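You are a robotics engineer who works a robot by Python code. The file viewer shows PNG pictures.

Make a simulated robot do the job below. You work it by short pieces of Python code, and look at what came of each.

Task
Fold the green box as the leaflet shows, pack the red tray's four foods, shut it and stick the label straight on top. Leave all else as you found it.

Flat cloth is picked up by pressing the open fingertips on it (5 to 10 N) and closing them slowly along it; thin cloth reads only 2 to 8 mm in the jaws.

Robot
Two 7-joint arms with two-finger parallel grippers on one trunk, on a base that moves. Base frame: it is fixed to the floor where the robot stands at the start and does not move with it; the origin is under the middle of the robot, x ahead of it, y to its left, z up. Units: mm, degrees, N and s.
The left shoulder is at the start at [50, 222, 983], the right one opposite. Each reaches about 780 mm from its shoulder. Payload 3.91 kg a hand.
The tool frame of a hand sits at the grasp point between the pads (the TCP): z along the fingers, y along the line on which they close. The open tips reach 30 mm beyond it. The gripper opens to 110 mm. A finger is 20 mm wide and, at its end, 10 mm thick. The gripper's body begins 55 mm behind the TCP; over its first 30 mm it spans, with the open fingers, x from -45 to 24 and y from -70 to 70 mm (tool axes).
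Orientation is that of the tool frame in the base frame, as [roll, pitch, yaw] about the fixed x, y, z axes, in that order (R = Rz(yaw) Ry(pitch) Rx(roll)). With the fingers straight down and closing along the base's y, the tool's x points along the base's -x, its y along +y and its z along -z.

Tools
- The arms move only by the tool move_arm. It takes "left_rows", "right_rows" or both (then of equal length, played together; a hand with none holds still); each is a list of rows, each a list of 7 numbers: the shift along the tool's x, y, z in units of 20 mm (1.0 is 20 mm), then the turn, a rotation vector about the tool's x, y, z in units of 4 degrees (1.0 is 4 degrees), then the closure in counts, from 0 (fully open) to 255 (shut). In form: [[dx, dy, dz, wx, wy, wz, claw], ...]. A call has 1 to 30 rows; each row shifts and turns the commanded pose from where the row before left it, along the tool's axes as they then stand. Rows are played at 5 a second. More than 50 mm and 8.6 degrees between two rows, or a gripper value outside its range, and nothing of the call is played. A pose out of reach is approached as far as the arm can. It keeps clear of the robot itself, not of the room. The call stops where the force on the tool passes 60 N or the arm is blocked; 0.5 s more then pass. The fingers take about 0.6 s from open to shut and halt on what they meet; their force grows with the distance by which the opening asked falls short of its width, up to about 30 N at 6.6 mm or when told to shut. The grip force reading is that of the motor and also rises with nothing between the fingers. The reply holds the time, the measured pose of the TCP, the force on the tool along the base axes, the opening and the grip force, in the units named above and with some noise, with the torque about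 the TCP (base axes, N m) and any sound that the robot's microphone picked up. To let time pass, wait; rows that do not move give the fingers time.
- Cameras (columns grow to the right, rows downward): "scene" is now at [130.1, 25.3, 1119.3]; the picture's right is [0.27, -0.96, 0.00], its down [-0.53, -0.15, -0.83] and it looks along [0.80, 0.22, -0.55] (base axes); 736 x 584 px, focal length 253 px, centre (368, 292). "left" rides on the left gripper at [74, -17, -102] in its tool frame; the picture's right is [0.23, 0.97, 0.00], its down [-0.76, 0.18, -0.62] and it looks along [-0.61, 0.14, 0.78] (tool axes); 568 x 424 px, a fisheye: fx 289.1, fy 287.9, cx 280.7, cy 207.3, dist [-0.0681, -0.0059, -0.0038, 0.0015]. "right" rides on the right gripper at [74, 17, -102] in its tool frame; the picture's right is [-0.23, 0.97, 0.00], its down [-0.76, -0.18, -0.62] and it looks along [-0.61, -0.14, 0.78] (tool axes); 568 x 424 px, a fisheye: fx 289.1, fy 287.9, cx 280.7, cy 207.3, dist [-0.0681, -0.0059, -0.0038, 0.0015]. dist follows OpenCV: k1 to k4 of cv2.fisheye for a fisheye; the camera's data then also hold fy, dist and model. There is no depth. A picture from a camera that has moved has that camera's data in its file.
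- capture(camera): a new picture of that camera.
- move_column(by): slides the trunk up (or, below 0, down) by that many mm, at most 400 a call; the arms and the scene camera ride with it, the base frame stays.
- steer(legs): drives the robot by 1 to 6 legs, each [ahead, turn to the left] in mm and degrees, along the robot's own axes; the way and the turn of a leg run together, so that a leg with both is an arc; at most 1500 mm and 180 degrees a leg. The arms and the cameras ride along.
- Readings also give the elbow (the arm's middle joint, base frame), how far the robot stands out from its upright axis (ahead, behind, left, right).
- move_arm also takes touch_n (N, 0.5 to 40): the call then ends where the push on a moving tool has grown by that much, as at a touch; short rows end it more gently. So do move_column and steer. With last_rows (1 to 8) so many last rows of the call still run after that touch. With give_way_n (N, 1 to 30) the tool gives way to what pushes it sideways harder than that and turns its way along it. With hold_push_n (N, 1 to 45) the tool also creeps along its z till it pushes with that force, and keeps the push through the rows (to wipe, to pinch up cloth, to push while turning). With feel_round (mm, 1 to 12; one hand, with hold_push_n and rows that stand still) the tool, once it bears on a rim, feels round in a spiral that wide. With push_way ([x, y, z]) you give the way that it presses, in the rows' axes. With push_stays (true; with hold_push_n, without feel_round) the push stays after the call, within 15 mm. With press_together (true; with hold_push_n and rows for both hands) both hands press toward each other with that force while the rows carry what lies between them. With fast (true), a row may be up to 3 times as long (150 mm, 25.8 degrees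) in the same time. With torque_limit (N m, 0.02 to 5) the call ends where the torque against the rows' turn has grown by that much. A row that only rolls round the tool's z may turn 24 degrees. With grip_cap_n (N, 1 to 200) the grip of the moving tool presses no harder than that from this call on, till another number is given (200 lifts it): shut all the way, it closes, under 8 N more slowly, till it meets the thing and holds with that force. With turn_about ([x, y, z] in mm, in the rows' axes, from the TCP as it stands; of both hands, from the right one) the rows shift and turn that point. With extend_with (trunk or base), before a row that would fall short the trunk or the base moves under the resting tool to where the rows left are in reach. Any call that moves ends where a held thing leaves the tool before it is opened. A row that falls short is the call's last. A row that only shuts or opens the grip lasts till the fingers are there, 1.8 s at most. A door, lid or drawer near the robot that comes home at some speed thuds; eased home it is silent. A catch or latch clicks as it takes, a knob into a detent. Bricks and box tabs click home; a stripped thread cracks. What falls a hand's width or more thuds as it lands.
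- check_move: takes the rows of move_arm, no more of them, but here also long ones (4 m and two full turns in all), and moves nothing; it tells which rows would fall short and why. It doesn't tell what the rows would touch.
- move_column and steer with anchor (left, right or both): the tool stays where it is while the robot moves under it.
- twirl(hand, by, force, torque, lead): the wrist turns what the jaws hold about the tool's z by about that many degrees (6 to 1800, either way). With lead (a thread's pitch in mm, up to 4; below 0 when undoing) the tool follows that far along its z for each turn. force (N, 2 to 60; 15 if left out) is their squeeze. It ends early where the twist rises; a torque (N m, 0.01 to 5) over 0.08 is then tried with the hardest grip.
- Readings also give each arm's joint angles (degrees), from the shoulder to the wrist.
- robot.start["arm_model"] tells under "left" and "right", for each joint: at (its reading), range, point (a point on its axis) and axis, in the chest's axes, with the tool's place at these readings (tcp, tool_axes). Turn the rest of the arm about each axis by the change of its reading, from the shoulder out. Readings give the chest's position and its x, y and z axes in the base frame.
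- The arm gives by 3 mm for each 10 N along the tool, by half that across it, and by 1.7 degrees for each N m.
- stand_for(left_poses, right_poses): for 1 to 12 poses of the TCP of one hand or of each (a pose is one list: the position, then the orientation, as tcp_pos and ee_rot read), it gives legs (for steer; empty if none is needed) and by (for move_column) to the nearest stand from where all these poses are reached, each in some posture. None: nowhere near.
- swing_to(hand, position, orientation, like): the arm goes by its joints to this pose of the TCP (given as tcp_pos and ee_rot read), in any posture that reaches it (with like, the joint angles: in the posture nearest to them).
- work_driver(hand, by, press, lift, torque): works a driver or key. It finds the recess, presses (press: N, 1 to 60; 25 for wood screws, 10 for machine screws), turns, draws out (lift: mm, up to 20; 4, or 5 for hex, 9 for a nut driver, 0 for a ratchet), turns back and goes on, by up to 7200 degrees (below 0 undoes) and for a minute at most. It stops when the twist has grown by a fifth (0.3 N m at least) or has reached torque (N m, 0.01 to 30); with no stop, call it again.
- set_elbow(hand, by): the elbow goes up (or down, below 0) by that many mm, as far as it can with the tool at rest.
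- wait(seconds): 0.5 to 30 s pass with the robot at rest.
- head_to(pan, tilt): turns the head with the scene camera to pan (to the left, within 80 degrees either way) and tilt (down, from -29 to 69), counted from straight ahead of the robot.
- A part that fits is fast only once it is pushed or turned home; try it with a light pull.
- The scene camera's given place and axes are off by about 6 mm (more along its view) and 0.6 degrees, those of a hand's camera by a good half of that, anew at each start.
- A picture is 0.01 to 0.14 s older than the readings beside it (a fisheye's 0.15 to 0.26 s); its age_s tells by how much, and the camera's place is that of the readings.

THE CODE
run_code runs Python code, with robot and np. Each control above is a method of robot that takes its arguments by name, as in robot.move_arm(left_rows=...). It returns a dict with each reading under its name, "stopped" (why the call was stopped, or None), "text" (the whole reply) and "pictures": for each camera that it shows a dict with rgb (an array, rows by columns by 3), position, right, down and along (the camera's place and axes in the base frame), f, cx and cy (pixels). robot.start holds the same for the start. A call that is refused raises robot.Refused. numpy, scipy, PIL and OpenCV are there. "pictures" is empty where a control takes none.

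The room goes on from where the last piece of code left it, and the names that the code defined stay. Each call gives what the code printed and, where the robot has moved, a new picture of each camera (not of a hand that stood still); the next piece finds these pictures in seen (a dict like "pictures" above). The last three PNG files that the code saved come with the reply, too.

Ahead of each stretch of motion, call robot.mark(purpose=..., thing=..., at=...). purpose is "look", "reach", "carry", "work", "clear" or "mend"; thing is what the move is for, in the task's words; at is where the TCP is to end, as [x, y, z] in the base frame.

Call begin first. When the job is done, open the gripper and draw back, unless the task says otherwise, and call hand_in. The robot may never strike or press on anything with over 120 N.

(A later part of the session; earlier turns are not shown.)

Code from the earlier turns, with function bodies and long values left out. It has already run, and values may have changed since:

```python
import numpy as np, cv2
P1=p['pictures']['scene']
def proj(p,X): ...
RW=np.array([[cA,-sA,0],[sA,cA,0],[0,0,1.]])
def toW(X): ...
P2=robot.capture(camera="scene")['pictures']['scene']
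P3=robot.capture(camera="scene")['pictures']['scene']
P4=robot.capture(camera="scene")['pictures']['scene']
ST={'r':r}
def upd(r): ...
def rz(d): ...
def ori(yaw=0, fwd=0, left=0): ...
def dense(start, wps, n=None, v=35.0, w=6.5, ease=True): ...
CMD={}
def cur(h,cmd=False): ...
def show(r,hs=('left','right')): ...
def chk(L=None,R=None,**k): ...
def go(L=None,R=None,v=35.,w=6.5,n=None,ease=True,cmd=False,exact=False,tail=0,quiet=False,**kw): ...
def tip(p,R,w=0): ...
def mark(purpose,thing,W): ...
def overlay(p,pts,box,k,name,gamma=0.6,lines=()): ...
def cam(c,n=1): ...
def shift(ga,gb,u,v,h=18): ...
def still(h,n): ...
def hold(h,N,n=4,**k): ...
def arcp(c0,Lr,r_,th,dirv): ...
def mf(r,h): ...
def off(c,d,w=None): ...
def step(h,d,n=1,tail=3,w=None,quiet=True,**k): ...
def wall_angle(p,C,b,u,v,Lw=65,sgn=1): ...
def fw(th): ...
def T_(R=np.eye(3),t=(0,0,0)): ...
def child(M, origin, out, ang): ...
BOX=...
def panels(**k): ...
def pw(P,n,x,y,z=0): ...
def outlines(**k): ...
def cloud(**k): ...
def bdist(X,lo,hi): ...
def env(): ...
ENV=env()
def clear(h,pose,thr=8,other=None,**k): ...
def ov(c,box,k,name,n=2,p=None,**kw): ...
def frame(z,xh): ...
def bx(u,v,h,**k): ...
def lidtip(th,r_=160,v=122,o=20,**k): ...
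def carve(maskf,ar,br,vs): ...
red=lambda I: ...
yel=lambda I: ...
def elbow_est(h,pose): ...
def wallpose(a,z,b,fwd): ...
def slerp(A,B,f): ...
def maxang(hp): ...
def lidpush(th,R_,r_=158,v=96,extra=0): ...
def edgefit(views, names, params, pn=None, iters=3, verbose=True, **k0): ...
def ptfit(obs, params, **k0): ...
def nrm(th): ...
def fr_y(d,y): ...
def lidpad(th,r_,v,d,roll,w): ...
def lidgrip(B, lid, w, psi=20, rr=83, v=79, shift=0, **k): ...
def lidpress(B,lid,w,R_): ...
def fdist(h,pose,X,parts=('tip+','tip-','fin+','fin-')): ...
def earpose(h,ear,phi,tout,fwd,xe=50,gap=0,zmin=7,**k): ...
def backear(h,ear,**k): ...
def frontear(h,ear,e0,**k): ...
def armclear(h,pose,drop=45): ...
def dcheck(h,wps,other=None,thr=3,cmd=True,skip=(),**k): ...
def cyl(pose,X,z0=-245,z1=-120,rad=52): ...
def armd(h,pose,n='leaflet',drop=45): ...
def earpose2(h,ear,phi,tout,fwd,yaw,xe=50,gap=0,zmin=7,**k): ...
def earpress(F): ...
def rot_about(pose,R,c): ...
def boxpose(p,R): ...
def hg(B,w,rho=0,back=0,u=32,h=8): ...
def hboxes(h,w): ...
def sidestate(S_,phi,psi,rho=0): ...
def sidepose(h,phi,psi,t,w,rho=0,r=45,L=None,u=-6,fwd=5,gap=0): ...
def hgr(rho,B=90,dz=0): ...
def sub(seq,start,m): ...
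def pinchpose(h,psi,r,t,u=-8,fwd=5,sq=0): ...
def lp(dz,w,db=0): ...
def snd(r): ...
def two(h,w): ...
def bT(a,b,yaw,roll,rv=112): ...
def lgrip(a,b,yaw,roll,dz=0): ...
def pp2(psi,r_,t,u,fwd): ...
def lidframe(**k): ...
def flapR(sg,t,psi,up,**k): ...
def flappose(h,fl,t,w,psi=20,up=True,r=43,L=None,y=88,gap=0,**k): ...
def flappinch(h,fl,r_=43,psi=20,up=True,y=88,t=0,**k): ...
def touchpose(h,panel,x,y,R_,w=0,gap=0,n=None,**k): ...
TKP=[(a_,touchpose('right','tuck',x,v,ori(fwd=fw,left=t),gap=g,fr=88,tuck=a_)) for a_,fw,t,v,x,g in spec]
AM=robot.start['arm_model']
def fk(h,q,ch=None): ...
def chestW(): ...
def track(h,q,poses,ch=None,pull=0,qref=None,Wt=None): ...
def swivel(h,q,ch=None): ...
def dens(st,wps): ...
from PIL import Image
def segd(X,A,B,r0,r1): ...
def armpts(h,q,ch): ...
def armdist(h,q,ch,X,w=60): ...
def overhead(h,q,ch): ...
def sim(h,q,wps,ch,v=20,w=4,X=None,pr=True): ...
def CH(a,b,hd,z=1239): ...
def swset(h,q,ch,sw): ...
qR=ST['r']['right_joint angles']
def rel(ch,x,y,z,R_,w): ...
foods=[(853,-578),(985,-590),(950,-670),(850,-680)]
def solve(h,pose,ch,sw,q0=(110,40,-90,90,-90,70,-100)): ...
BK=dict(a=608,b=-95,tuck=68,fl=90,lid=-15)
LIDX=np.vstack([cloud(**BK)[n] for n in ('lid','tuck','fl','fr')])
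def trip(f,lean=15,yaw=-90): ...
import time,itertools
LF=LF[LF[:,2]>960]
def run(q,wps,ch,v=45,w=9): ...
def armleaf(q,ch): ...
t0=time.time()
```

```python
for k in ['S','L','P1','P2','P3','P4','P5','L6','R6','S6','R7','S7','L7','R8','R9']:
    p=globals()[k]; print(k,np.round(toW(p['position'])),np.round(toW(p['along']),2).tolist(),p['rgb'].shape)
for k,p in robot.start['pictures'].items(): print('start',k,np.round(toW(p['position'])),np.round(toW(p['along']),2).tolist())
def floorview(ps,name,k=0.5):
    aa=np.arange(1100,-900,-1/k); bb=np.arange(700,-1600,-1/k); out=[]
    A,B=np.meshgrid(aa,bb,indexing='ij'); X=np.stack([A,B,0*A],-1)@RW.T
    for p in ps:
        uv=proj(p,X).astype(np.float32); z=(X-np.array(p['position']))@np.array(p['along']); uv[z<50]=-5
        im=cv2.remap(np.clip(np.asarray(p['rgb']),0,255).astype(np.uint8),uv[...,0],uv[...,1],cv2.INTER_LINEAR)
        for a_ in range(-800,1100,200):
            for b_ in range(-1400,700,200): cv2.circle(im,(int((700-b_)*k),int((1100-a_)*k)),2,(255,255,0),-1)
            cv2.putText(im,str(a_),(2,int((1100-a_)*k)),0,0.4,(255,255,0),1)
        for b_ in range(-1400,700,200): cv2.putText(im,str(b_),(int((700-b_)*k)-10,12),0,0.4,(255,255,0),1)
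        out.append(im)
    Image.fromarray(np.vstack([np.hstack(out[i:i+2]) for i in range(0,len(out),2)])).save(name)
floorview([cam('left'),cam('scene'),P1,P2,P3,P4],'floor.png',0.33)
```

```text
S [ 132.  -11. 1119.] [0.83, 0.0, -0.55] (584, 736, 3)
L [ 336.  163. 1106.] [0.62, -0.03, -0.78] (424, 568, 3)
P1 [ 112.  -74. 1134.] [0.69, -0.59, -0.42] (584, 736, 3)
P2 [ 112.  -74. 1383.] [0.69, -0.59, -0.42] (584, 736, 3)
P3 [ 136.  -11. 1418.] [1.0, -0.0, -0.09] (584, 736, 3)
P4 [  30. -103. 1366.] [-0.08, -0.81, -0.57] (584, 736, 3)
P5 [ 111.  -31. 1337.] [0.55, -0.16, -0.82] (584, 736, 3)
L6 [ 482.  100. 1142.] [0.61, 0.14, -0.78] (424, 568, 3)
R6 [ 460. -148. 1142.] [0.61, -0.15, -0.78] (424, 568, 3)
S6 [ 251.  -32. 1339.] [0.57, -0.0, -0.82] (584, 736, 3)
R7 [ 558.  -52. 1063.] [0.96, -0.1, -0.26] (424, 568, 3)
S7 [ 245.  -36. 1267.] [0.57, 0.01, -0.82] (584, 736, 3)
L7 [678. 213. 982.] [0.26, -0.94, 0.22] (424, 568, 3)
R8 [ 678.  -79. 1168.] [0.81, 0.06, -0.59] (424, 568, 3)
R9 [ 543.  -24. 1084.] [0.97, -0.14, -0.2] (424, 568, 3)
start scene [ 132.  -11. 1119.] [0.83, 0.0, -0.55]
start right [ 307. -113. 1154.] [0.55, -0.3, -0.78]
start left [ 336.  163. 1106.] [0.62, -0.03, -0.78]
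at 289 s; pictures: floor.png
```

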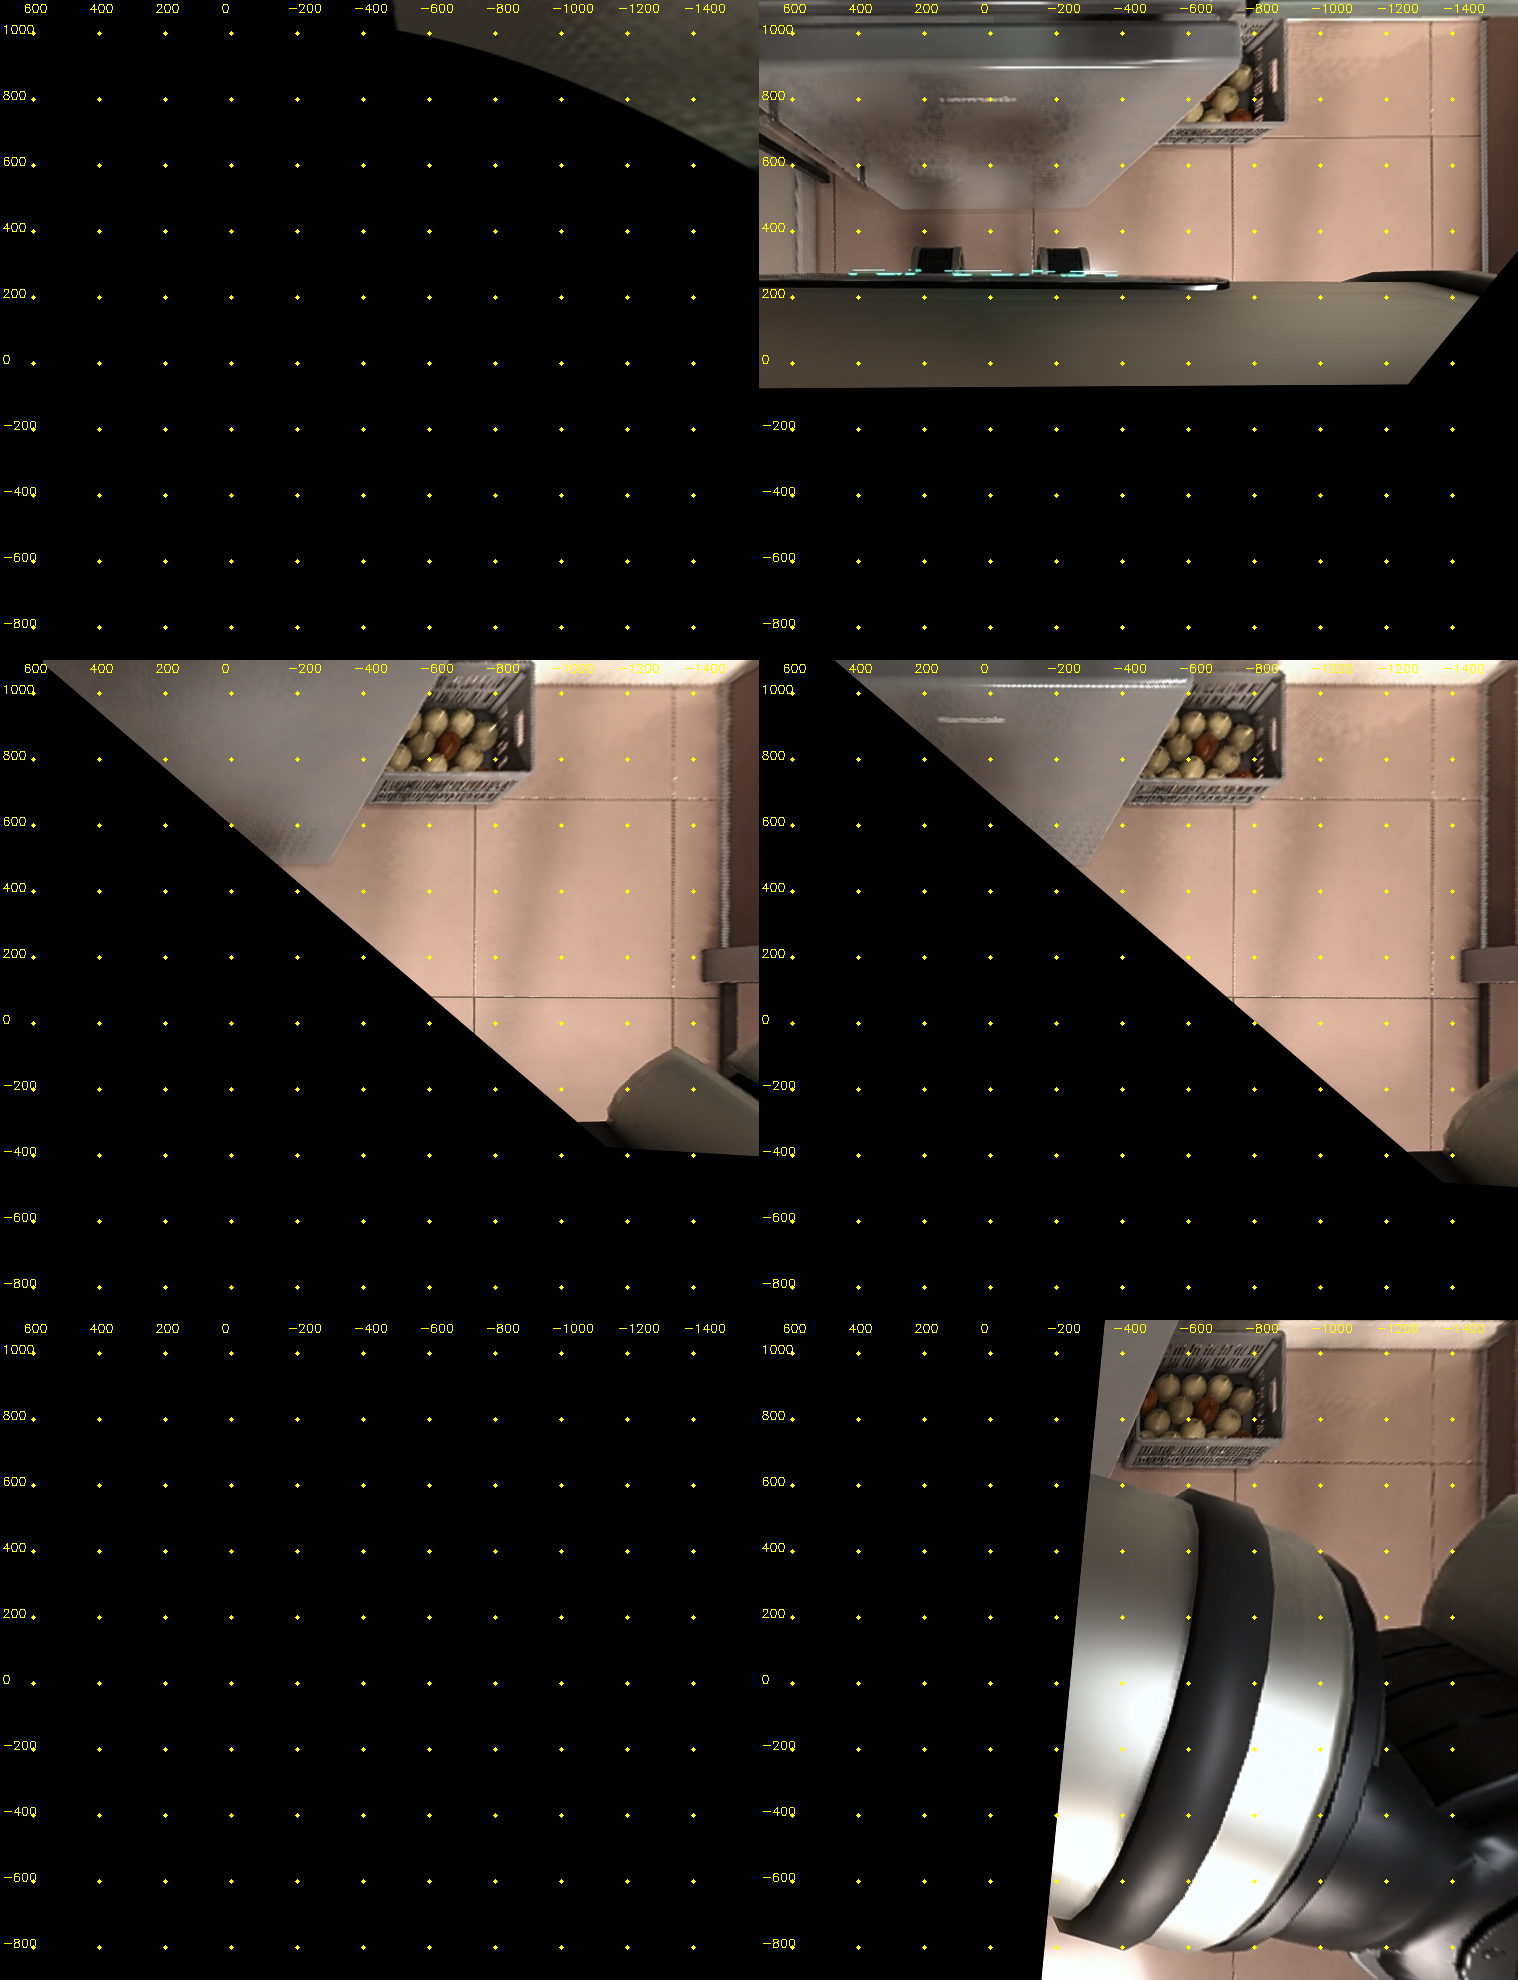

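```python
print(AM['left']['at'])
ch0=chestW(); chF=CH(290,-560,63)
RDY=rel(ch0,400,-160,-125,ori(-15,15),70)
wpR=[TKP[i][1] for i in (6,5,4)]+[tip((700,-56,1092),TKP[3][1][1],0),tip((660,-100,1112),ori(-5,20),20),tip((575,-170,1090),ori(-12,16),60),RDY]
qs=sim('right',qR,wpR,ch0); qRDY=qs[-1]
print(fk('right',qRDY,chF)[:2])
cL=cur('left',True); dS=np.array([4,-133,0.5])
BK=dict(a=604,b=-130,tuck=68,fl=90,lid=-15); LIDX=np.vstack([cloud(**BK)[n] for n in ('lid','tuck','fl','fr')])
en=lidframe()[3]; print('en',en,'tool y',cL[1][:,1],cL[2])
L1=off(cL,dS); fy=cL[1][:,1]*np.sign(cL[1][:,1]@en)
L2=off(L1,fy*20+np.array([0,3,0]),46); L3=off(L1,fy*28+np.array([0,22,0]),72); L4=off(L1,fy*26+np.array([0,85,25]),76)
TKL=rel(ch0,370,190,-150,ori(-90,20,-20),30)
qs=sim('left',ST['r']['left_joint angles'],[L1,L2,L3,L4,tip((600,95,1030),slerp(L4[1],TKL[1],0.5),50),TKL],ch0)
chk(R=wpR,cmd=True); chk(L=[L1,L2,L3,L4,TKL],cmd=True)
for t in trip(foods[0],20,0)[:1]: pass
sim('right',qRDY,[tip((705,-290,1120),ori(40,0),70),tip((830,-420,1100),ori(10,0),70),tip((900,-578,1003),ori(0,-20),70),tip((853,-578,862),ori(0,-20),70),tip((900,-578,1003),ori(0,-20),70),tip((900,-680,1003),ori(0,-20),70),tip((850,-680,862),ori(0,-20),70),tip((900,-680,1003),ori(0,-20),70),tip((830,-420,1090),ori(10,0),70),tip((700,-310,1110),ori(10,0),70),tip((600,-200,1060),ori(0,0),70),tip((604,-85,1000),ori(0,0),70),tip((604,-85,865),ori(0,0),70)],chF,X=LIDX);
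```

```text
[117.21, 59.54, -80.74, 109.34, 115.81, -115.17, 56.83]
tip [ 680.  -45. 1040.] q [ 105.   18.  -95.   92. -106.   78. -102.] sw 11 elb [ 464. -326. 1228.] min leaf arm/hand, over, X [220. 235. 162.] err 0
tip [ 685.  -48. 1059.] q [ 105.   18.  -92.   85.  -97.   80. -110.] sw 7 elb [ 463. -326. 1230.] min leaf arm/hand, over, X [219. 227. 139.] err 0
tip [ 695.  -51. 1073.] q [ 105.   17.  -89.   77.  -91.   81. -118.] sw 4 elb [ 465. -322. 1230.] min leaf arm/hand, over, X [213. 219. 125.] err 0
tip [ 700.  -56. 1092.] q [ 105.   17.  -86.   73.  -87.   82. -121.] sw 2 elb [ 463. -325. 1233.] min leaf arm/hand, over, X [213. 213. 105.] err 0
tip [ 660. -100. 1112.] q [ 112.   22.  -89.   85.  -89.   92. -112.] sw 7 elb [ 447. -347. 1260.] min leaf arm/hand, over, X [223. 208.  81.] err 0
tip [ 575. -170. 1090.] q [112.  40. -88. 109. -83.  94. -99.] sw 4 elb [ 405. -431. 1246.] min leaf arm/hand, over, X [244. 181.  84.] err 0
tip [ 534. -193. 1030.] q [108.  49. -91. 124. -88.  90. -90.] sw 4 elb [ 385. -465. 1218.] min leaf arm/hand, over, X [241. 167. 115.] err 0
(array([ 610.6, -283.2, 1143. ]), array([[-0.7, -0.7,  0.1],
       [-0.7,  0.7,  0.2],
       [-0.3,  0.1, -1. ]]))
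en [-0.9  0.   0.4] tool y [ 0.9 -0.  -0.4] 0.0
tip [709. -63. 998.] q [ 72.  14. -65.  41. 134. -76. -60.] sw -26 elb [ 469.  242. 1074.] min leaf arm/hand, over, X [428. 280. 298.] err 0
tip [ 691.  -60. 1006.] q [ 71.  19. -65.  52. 134. -72. -55.] sw -25 elb [ 461.  269. 1068.] min leaf arm/hand, over, X [430. 280. 290.] err 0
tip [ 684.  -41. 1010.] q [ 70.  23. -64.  57. 135. -72. -54.] sw -24 elb [ 454.  289. 1067.] min leaf arm/hand, over, X [442. 292. 287.] err 0
tip [ 685.   22. 1034.] q [ 72.  29. -62.  57. 137. -79. -54.] sw -24 elb [ 444.  321. 1079.] min leaf arm/hand, over, X [468. 318. 263.] err 0
tip [ 600.   95. 1030.] q [ 78.  56. -68. 100. 116. -69. -40.] sw -13 elb [ 367.  426. 1124.] min leaf arm/hand, over, X [520. 372. 203.] err 0
tip [ 506.  158. 1005.] q [ 83.  75. -72. 137.  88. -73. -23.] sw -6 elb [ 285.  473. 1150.] min leaf arm/hand, over, X [560. 447. 203.] err 0
check(13): every row is in reach
check(19): every row is in reach
tip [ 705. -290. 1120.] q [ 107.   54.  -92.  104.  -78.   99. -107.] sw 0 elb [ 798. -559. 1293.] min leaf arm/hand, over, X [106.  20.  62.  48.] err 0
tip [ 830. -420. 1100.] q [ 108.   83.  -94.  106.  -84.  102. -103.] sw -7 elb [ 797. -699. 1256.] min leaf arm/hand, over, X [81. 14. 64. 58.] err 0
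tip [ 900. -578. 1003.] q [ 100.   99. -104.   82.  -76.  100. -132.] sw 2 elb [ 764. -774. 1230.] min leaf arm/hand, over, X [ 61.  90.  91. 195.] err 0
tip [ 853. -578.  862.] q [  90.   95. -124.   87.  -71.   69. -134.] sw 26 elb [ 771. -761. 1228.] min leaf arm/hand, over, X [ 55.  86. 157. 310.] err 0
tip [ 900. -578. 1003.] q [ 101.   99. -104.   82.  -76.  100. -132.] sw 2 elb [ 764. -774. 1229.] min leaf arm/hand, over, X [ 57.  86. 157. 310.] err 0
tip [ 900. -680. 1003.] q [ 100.  111. -101.   81.  -82.  105. -145.] sw -1 elb [ 725. -823. 1220.] min leaf arm/hand, over, X [ 55. 114. 157. 354.] err 0
tip [ 850. -680.  862.] q [ 101.  112. -129.   87.  -80.   77. -145.] sw 19 elb [ 720. -827. 1209.] min leaf arm/hand, over, X [ 19.  84. 157. 385.] err 0
tip [ 900. -680. 1003.] q [ 100.  111. -100.   81.  -82.  105. -145.] sw -1 elb [ 725. -823. 1221.] min leaf arm/hand, over, X [ 24.  84. 157. 385.] err 0
tip [ 830. -420. 1090.] q [ 105.   83.  -93.  107.  -85.  101. -103.] sw -6 elb [ 796. -701. 1253.] min leaf arm/hand, over, X [ 56.  82.  92. 179.] err 0
tip [ 700. -310. 1110.] q [105.  58. -91. 109. -78.  98. -75.] sw 0 elb [ 803. -576. 1285.] min leaf arm/hand, over, X [81.  1. 72. 54.] err 0
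tip [ 600. -200. 1060.] q [ 99.  31. -94.  94. -82.  90. -54.] sw 5 elb [ 752. -446. 1279.] min leaf arm/hand, over, X [101.  21.  78.  12.] err 0
tip [ 604.  -85. 1000.] q [ 91.   9. -97.  54. -85.  85. -73.] sw 6 elb [ 671. -365. 1242.] min leaf arm/hand, over, X [ 84. 128. 122.  22.] err 0
tip [604. -85. 865.] q [  77.    4. -101.   42.  -90.   73.  -78.] sw 6 elb [ 643. -358. 1170.] min leaf arm/hand, over, X [ 43. 192. 157. -32.] err 0
at 289 s; pictures: scene
```

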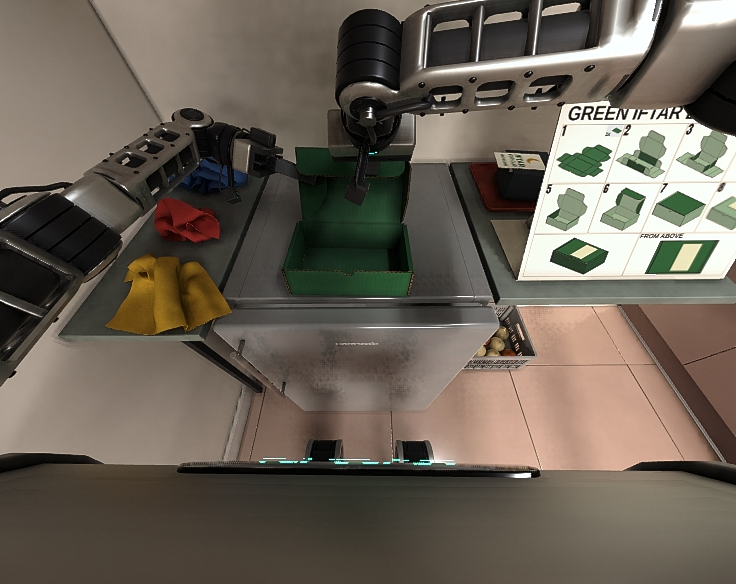

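```python
mark('clear','tuck flap of the green box',RDY[0])
wpR=[TKP[i][1] for i in (6,5,4)]+[tip((703,-56,1092),TKP[3][1][1],0),tip((672,-90,1116),ori(-5,20),20),tip((580,-170,1095),ori(-12,16),60),RDY]
r=go(L=[cur('left',True)],R=wpR,cmd=True,v=22,w=4)
ov('scene',(220,100,520,320),4,'a.png',tuck=68);
```

```text
L tcp [ 708.2   94.3 1007. ] tip [703.9  66.1 997.8] z [-0.14, -0.94, -0.31] F [ 0.7 -0.1  0.3] w 6.6 g 30.4 elb [ 451.  309. 1076.] q [ 71.  27. -62.  42. 137. -88. -64.]
R tcp [ 526.7 -189.6 1060.5] tip [ 534.5 -190.1 1031.5] z [0.26, -0.02, -0.97] F [ 0.2  0.6 -0.3] w 70.1 g 0.1 elb [ 390. -461. 1219.] q [108.  47. -91. 123. -88.  91. -89.]
  > left joints allow a turn about the tool's z of: [110.0, -240.0]
  > right joints allow a turn about the tool's z of: [260.0, -80.0]
at 294 s; pictures: scene, right, a.png
```

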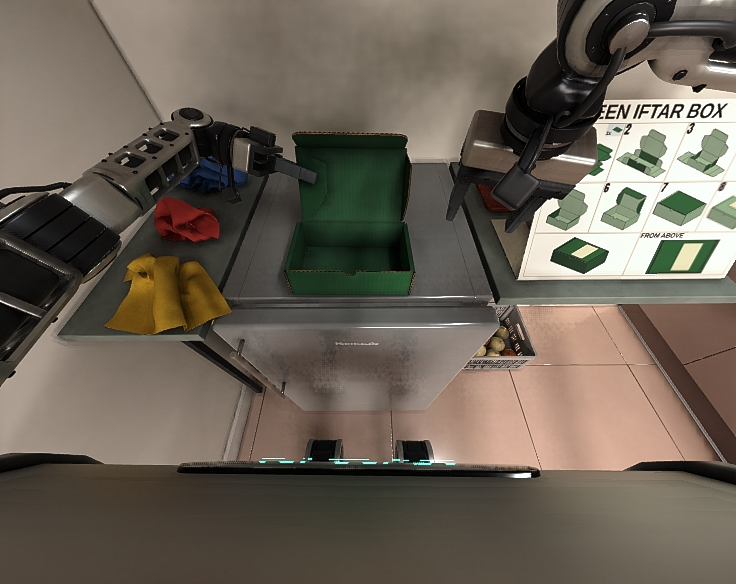

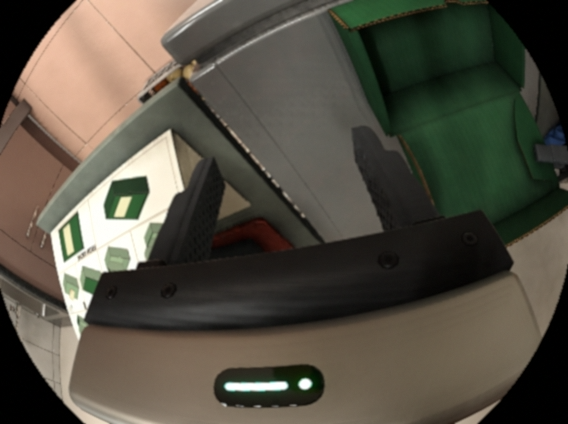

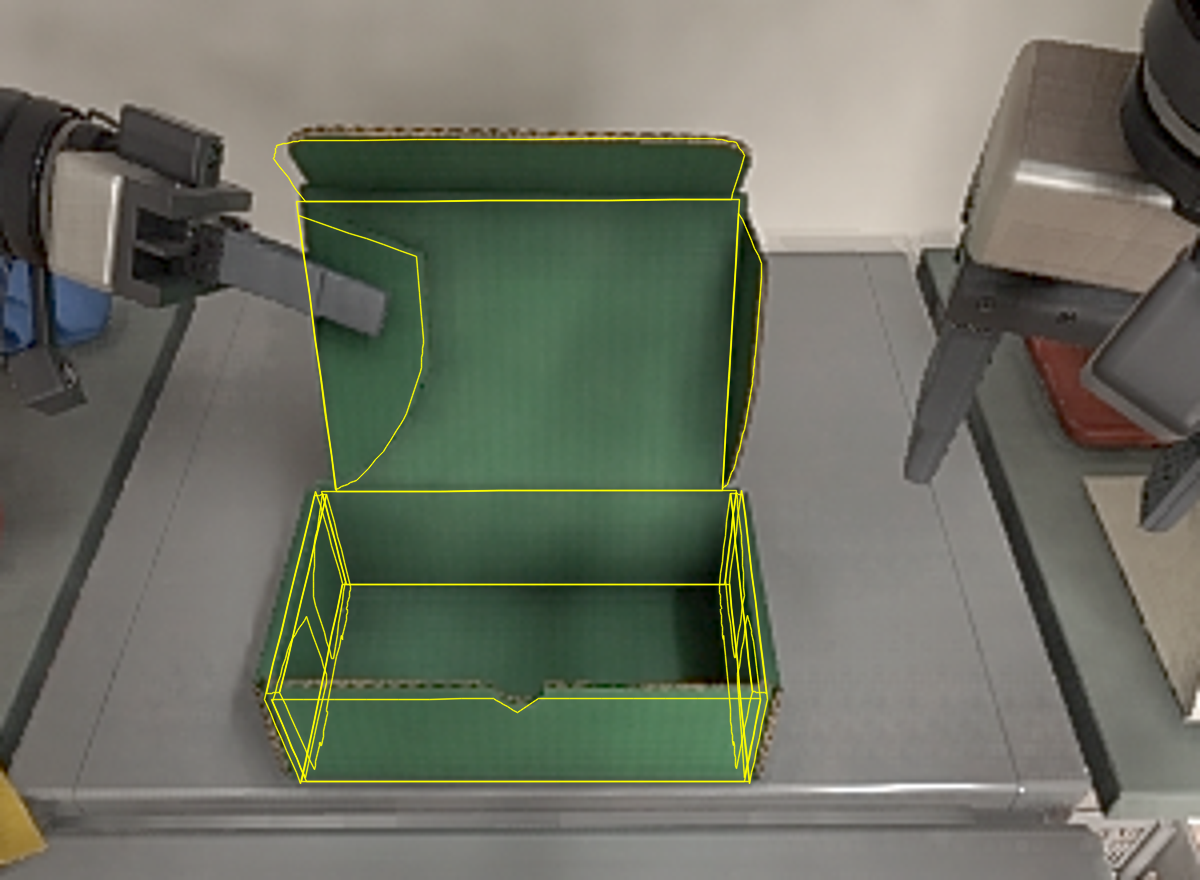

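```python
cL=cur('left',True); L1=off(cL,(5,-133,0.5))
mark('carry','green box',L1[0])
r=go(L=[L1],cmd=True,v=14,w=4)
BOX.update(a=605,b=-130,tuck=65)
ov('scene',(260,100,560,320),4,'a.png');
```

```text
L tcp [ 713.6  -37.9 1008.2] tip [709.3 -66.1 999. ] z [-0.14, -0.94, -0.31] F [0.1 0.5 1.2] w 6.6 g 30.0 elb [ 469.  242. 1075.] q [ 73.  14. -66.  41. 136. -75. -60.]
  > left joints allow a turn about the tool's z of: [110.0, -240.0]
at 296 s; pictures: scene, left, a.png
```

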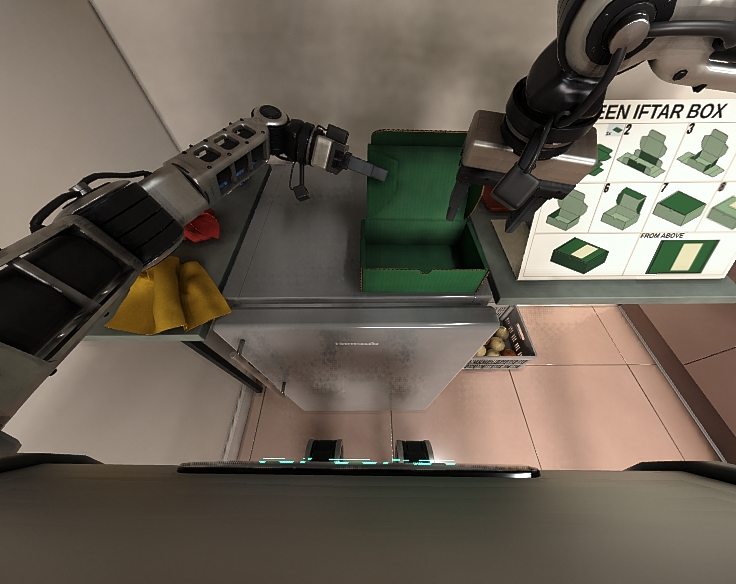

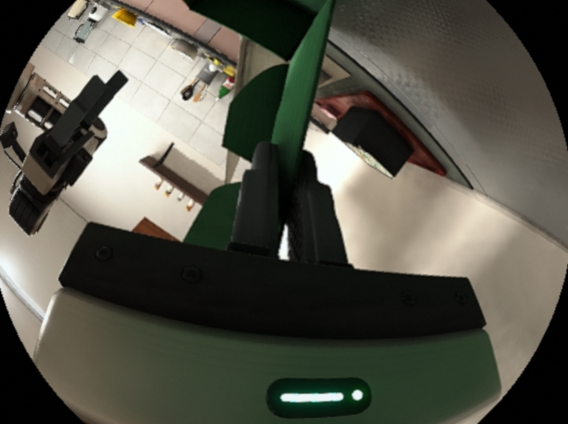

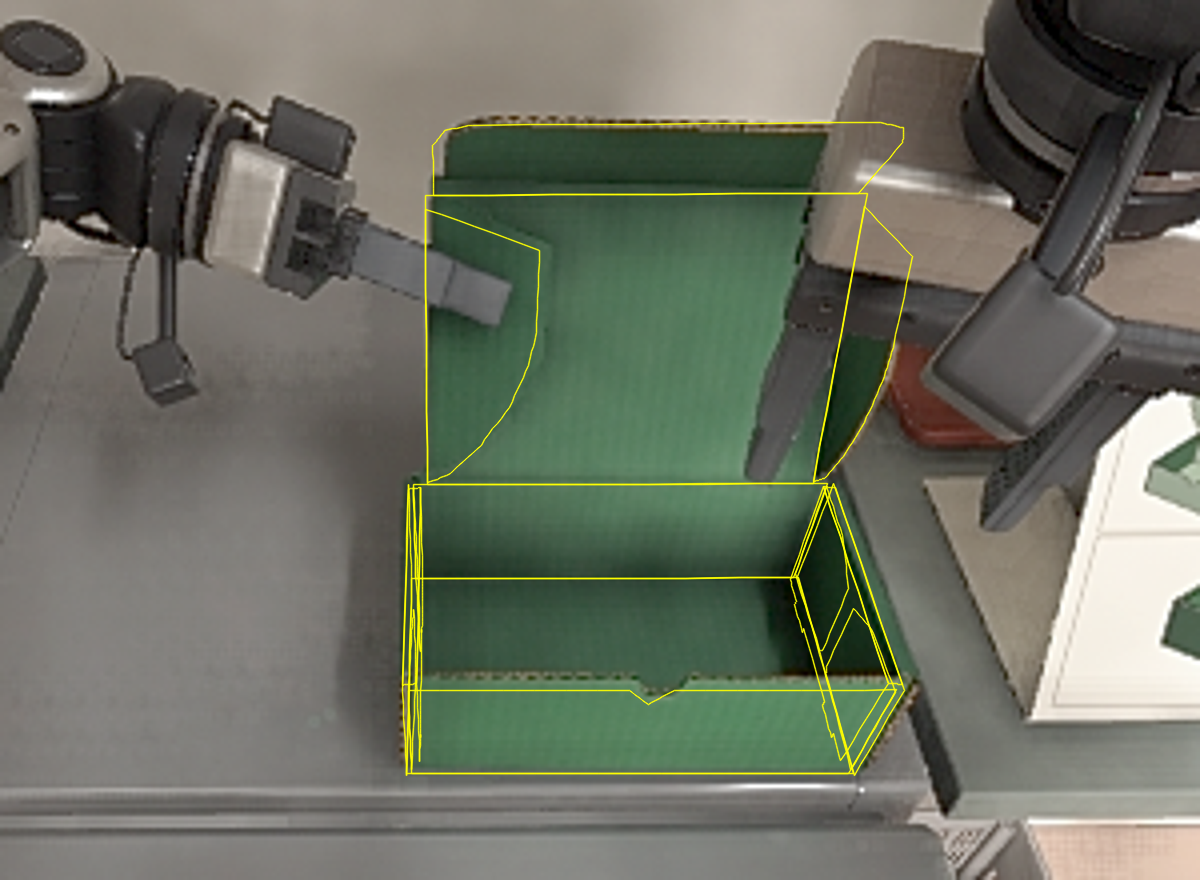

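```python
ch0=chestW(); L1=cur('left',True); en=lidframe()[3]; fy=L1[1][:,1]*np.sign(L1[1][:,1]@en); L1=(L1[0],L1[1],5); CMD['left']=L1
out=-L1[1][:,2]
L2=off(L1,fy*17+out*3,40); L3=off(L1,fy*28+out*28,68); L4=off(L1,fy*27+out*80+np.array([0,0,5]),76)
TKL=rel(ch0,425,110,-135,ori(-90,22,-28),30)
Lm=tip((630,55,1030),slerp(L4[1],TKL[1],0.4),55)
sim('left',ST['r']['left_joint angles'],[L2,L3,L4,Lm,TKL],ch0)
print(clear('left',TKL,other=cur('right'),fl=90),'|',clear('left',Lm,other=cur('right'),fl=90),'|',clear('left',L4,fl=90))
```

```text
tip [ 695.  -60. 1006.] q [ 72.  19. -66.  51. 136. -72. -56.] sw -23 elb [ 464.  267. 1072.] min leaf arm/hand, over, X [432. 281. 290.] err 0
tip [ 689.  -37. 1018.] q [ 72.  23. -66.  55. 136. -73. -54.] sw -22 elb [ 457.  290. 1074.] min leaf arm/hand, over, X [444. 294. 278.] err 0
tip [ 697.   12. 1039.] q [ 74.  27. -64.  52. 138. -79. -55.] sw -23 elb [ 454.  308. 1088.] min leaf arm/hand, over, X [473. 323. 257.] err 0
tip [ 630.   55. 1030.] q [ 77.  49. -70.  91. 122. -65. -43.] sw -13 elb [ 396.  401. 1113.] min leaf arm/hand, over, X [509. 361. 219.] err 0
tip [ 562.   77. 1019.] q [ 89.  58. -79. 127.  83. -65. -13.] sw -5 elb [ 362.  433. 1155.] min leaf arm/hand, over, X [525. 400. 205.] err 0
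 |  |
at 296 s; pictures: none, as the robot has not moved
```

```python
TKL=rel(ch0,450,75,-135,ori(-90,22,-32),30)
q=sim('left',ST['r']['left_joint angles'],[L2,L3,L4,Lm,TKL],ch0,pr=False)[-1]
print(clear('left',TKL,other=cur('right'),fl=90))
for sw in (-5,-25,-40,-55):
    q2=swset('left',q,ch0,sw); E=armpts('left',q2,ch0)[3]; e=ch0[1].T@(E-ch0[0]); print(sw,np.round(q2),np.round(E),np.round(e),'max b',round(max(-32-100*(1-np.cos(t))+e[0]*np.sin(t)+e[1]*np.cos(t)+64 for t in np.radians(np.arange(0,90,3)))))
mark('clear','lid of the green box',TKL[0])
ps=sub([L2,L3,L4],L1,[3,3,3])+dense(L4,[Lm,TKL],8,ease=False)
r=go(L=ps,cmd=True,exact=True)
BOX.update(fl=90)
ov('scene',(260,100,560,320),4,'a.png');
```

```text
-5 [ 89.  52. -81. 121.  82. -61. -12.] [ 388.  412. 1153.] [250. 444.  -1.] max b 530
-25 [ 65.  45. -53. 121.  74. -78. -16.] [ 395.  389. 1072.] [257. 421. -82.] max b 513
-40 [ 53.  36. -37. 121.  67. -91. -20.] [ 397.  355. 1018.] [ 259.  387. -136.] max b 483
-55 [  46.   25.  -26.  121.   60. -102.  -26.] [396. 308. 976.] [ 258.  340. -178.] max b 442
L tcp [ 576.3   52.1 1043.4] tip [ 587.6   37.5 1019.8] z [0.37, -0.49, -0.79] F [-0.5 -0.6 -0.6] w 29.7 g 0.1 elb [ 392.  409. 1157.] q [ 89.  51. -81. 121.  81. -61. -10.]
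  > left joints allow a turn about the tool's z of: [160.0, -180.0]
at 300 s; pictures: scene, left, a.png
```

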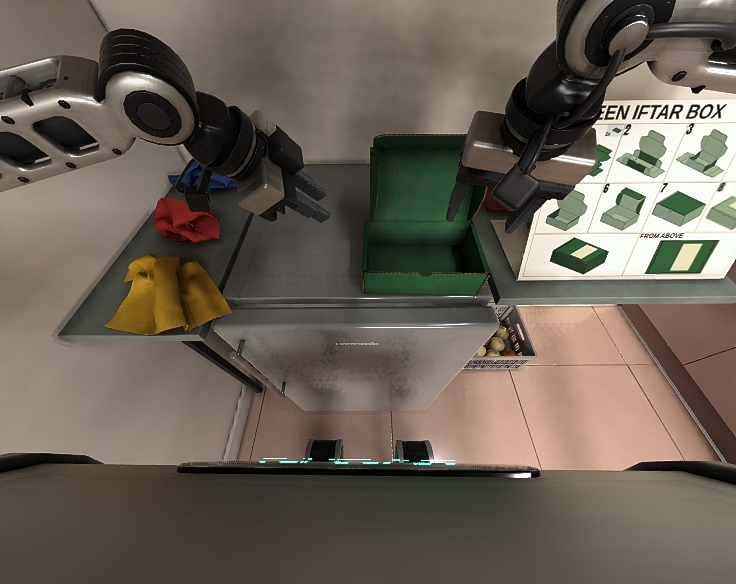

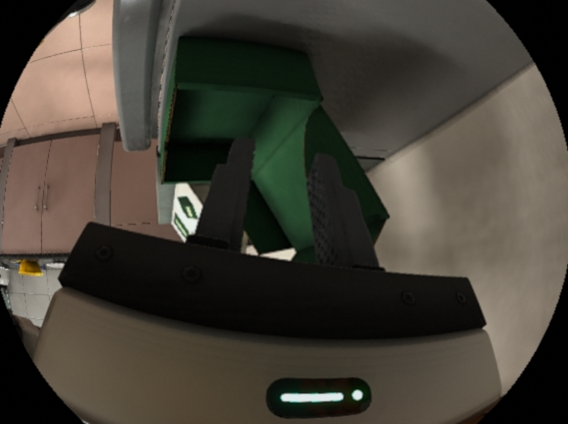

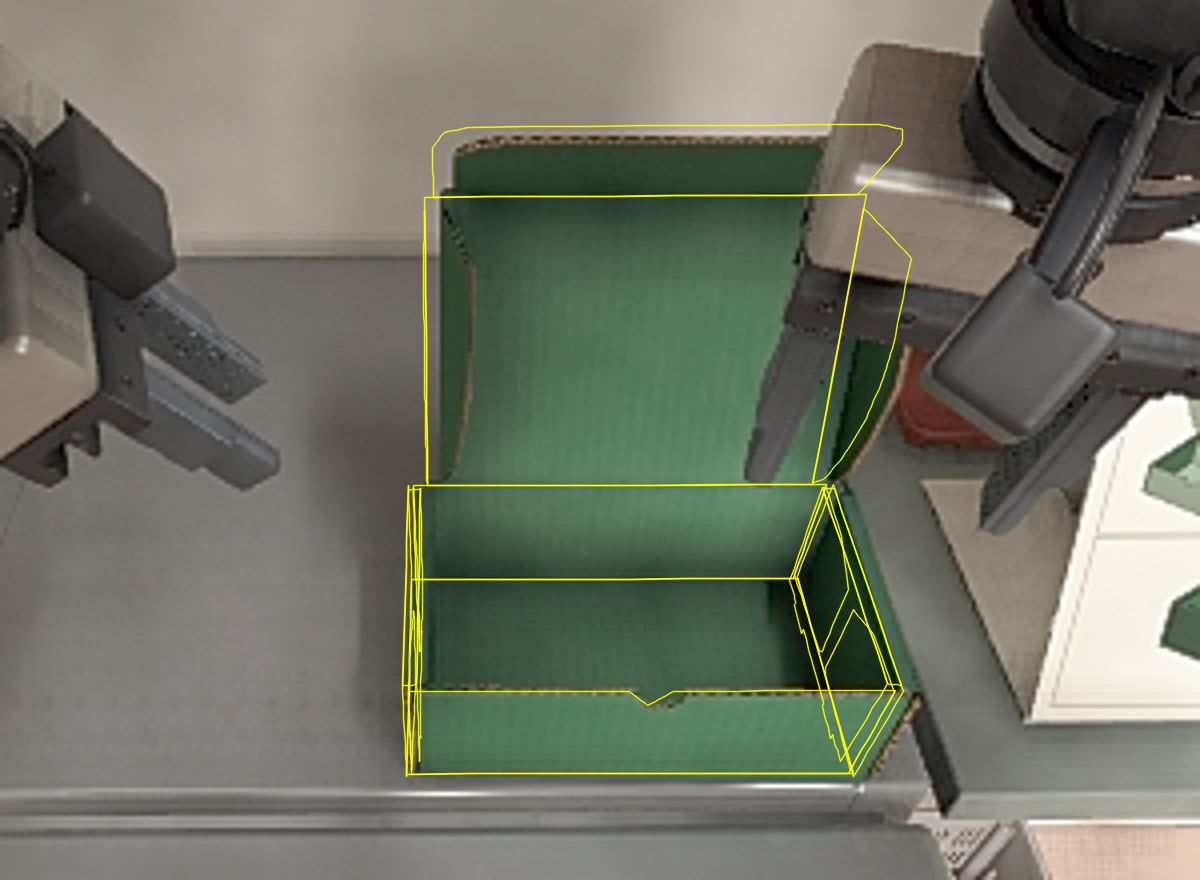

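```python
BOX.update(a=603,b=-137,fl=102,lid=-24)
def baseW():
    x,y,hd=ST['r']['robot x, y, heading']; p=toW([x,y,0]); return p[0],p[1],hd-15.6
def drivesim(s,legs):
    a_,b_,h=s; out=[]
    for d,t in legs:
        for i in range(20):
            hm=np.radians(h+t/40); a_+=d/20*np.cos(hm); b_+=d/20*np.sin(hm); h+=t/20; out.append((a_,b_,h))
    return np.array(out)
print(baseW(), drivesim(baseW(),[[-200,115],[-580,0],[145,-52]])[[19,39,59]])
mark('reach','foods on the red tray',(610,-283,1143))
r=upd(robot.move_column(by=86)); print(r['stopped'],r['chest position'])
r=upd(robot.set_elbow(hand='left',by=-150)); show(r)
```

```text
(np.float64(133.25972710072764), np.float64(-32.53467585576346), -0.1999999999999993) [[  42.4 -174.   114.8]
 [ 285.7 -700.5  114.8]
 [ 288.6 -560.5   62.8]]
None [139.1, 6.8, 1238.2]
L tcp [ 574.5   51.8 1129.4] tip [ 585.6   37.  1105.8] z [0.37, -0.49, -0.79] F [ 0.2  0.2 -0.6] w 29.7 g 0.2 elb [ 401.  337. 1089.] q [ 51.  32. -34. 121.  65. -95. -21.]
R tcp [ 525.5 -189.5 1146.9] tip [ 533.3 -189.9 1117.9] z [0.26, -0.01, -0.97] F [ 1.   0.3 -0.4] w 70.1 g 0.1 elb [ 389. -463. 1310.] q [109.  47. -92. 123. -88.  90. -89.]
at 303 s; pictures: scene, right, left
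```

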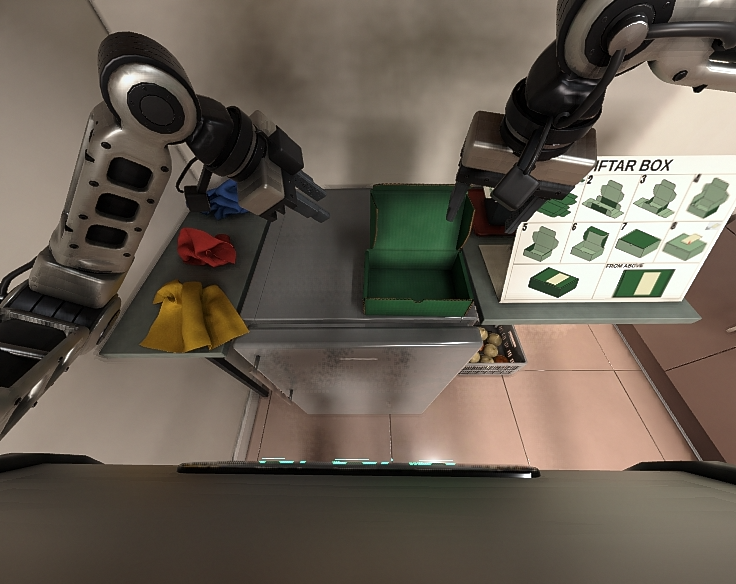

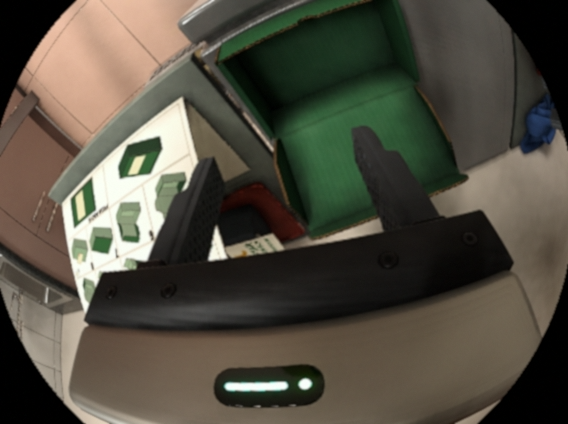

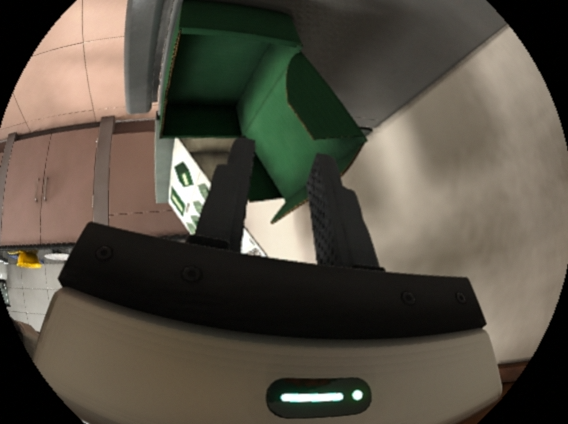

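```python
S_box=cam('scene',2); R_box=cam('right',2); L_box=cam('left',2)
r=upd(robot.steer(legs=[[-200,115],[-575,0]])); show(r); print(baseW())
```

```text
L tcp [  23.1 -328.1 1130.3] tip [  31.3 -311.6 1106.6] z [0.27, 0.55, -0.79] F [ 0.7 -0.4  0.2] w 29.7 g 0.1 elb [-151. -611. 1091.] q [ 51.  32. -34. 121.  65. -95. -21.]
R tcp [ 261.8 -262.5 1147.8] tip [ 258.7 -255.3 1118.8] z [-0.1, 0.24, -0.97] F [ 1.1 -0.9 -0.3] w 70.1 g 0.1 elb [ 566. -268. 1308.] q [109.  47. -92. 123. -88.  90. -89.]
  > cut short: leg 1
(np.float64(295.570841423163), np.float64(-682.4235911077543), 116.4)
at 312 s; pictures: scene, right, left
```

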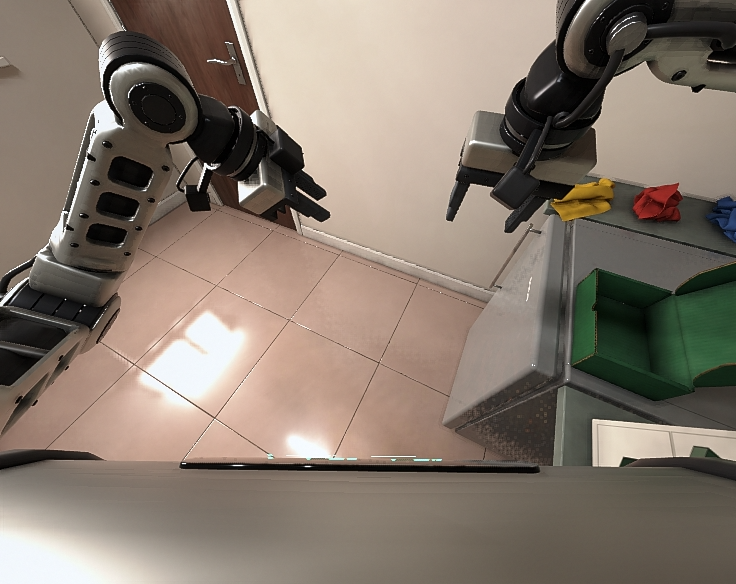

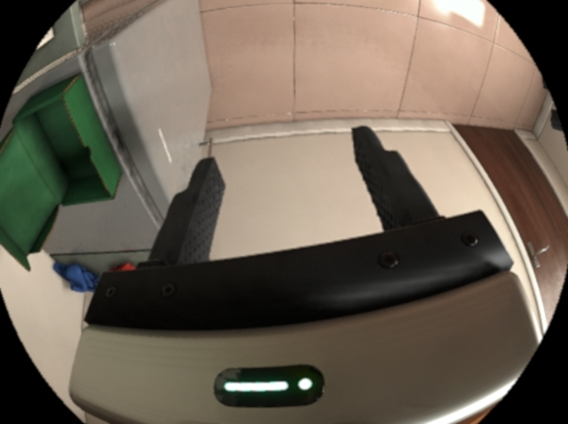

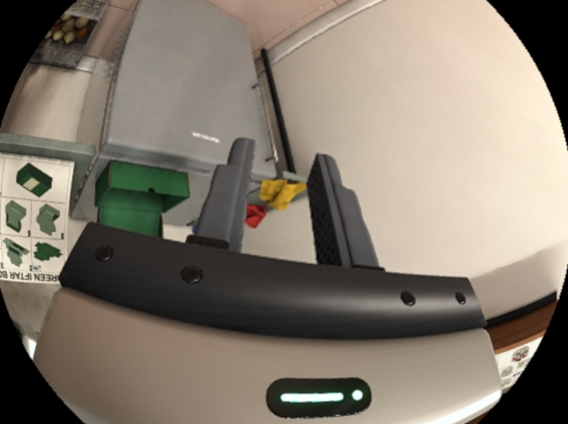

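```python
print(r['text'])
S_mid=cam('scene',2)
fr=[[(464,-279,0),(464,-279,845),(464,266,845),(464,266,0)],[(575,-345,850),(575,-782,850)],[(524,-290,850),(524,-810,850)]]
overlay(S_mid,[],(436,160,736,480),3,'a.png',lines=outlines()+fr);
print(drivesim(baseW(),[[128,-53]])[-1])
```

```text
time_s: 311.7
left_tcp_pos: [110.5, -309.8, 1130.3]
left_ee_rot: [158.5, 31.9, -137.6]
left_wrist_force: [0.8, -0.2, 0.2]
left_moment: [0.0, -0.03, 0.02]
left_gripper_width: 29.7
left_finger_force: 0.1
left_joint angles: [51.0, 31.9, -33.8, 121.1, 64.6, -94.9, -20.7]
left_elbow: [19.2, -628.5, 1090.6]
right_tcp_pos: [322.7, -182.4, 1147.8]
right_ee_rot: [176.9, 14.7, -63.4]
right_wrist_force: [1.3, -0.6, -0.3]
right_moment: [0.01, 0.02, 0.0]
right_gripper_width: 70.1
right_finger_force: 0.1
right_joint angles: [108.6, 47.3, -91.6, 123.3, -87.6, 90.3, -89.3]
right_elbow: [617.2, -105.5, 1308.2]
trunk travel left (down, up): [-482.0, 0.0]
robot x, y, heading: [468.2, -577.8, 132.0]
stands out: [473.0, 293.0, 441.0, 487.0]
chest position: [467.7, -578.6, 1240.3]
chest axes: [[-0.6675, 0.7446, 0.0004], [-0.7446, -0.6675, 0.0], [0.0002, -0.0003, 1.0]]
head pan, tilt: [0.0, 54.9]
cut short: leg 1
[ 295.8 -558.9   63.4]
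at 312 s; pictures: a.png
```

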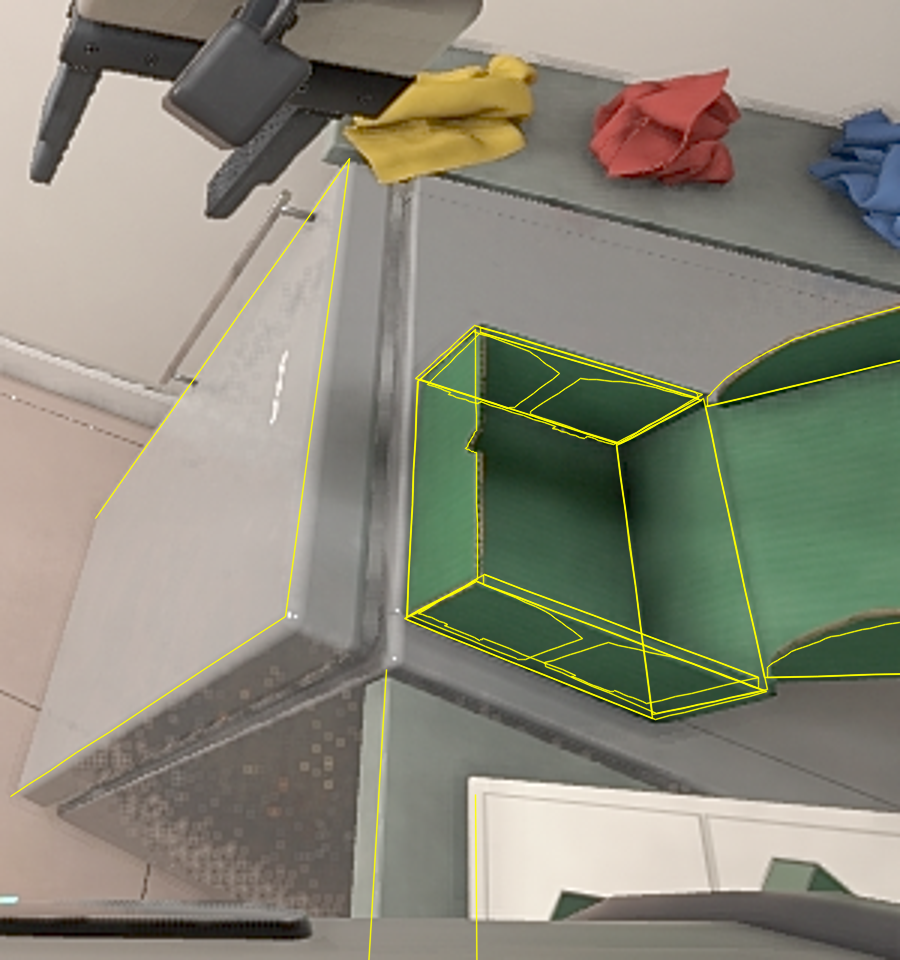

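```python
r=upd(robot.steer(legs=[[126,-53]])); show(r); print(baseW())
CMD.clear()
```

```text
L tcp [ 417.3 -129.8 1128.6] tip [ 435.4 -126.5 1105. ] z [0.61, 0.11, -0.79] F [ 0.2 -0.5 -0.7] w 29.7 g 0.1 elb [  83. -158. 1090.] q [ 51.  32. -34. 121.  65. -95. -21.]
R tcp [ 612.  -282.2 1146.7] tip [ 615.9 -275.5 1117.7] z [0.13, 0.22, -0.97] F [-0.1  0.  -0.5] w 70.1 g 0.2 elb [ 792. -526. 1307.] q [108.  47. -92. 123. -88.  90. -89.]
(np.float64(294.76412580849876), np.float64(-559.9967590409356), 62.699999999999996)
at 315 s; pictures: scene, right, left
```

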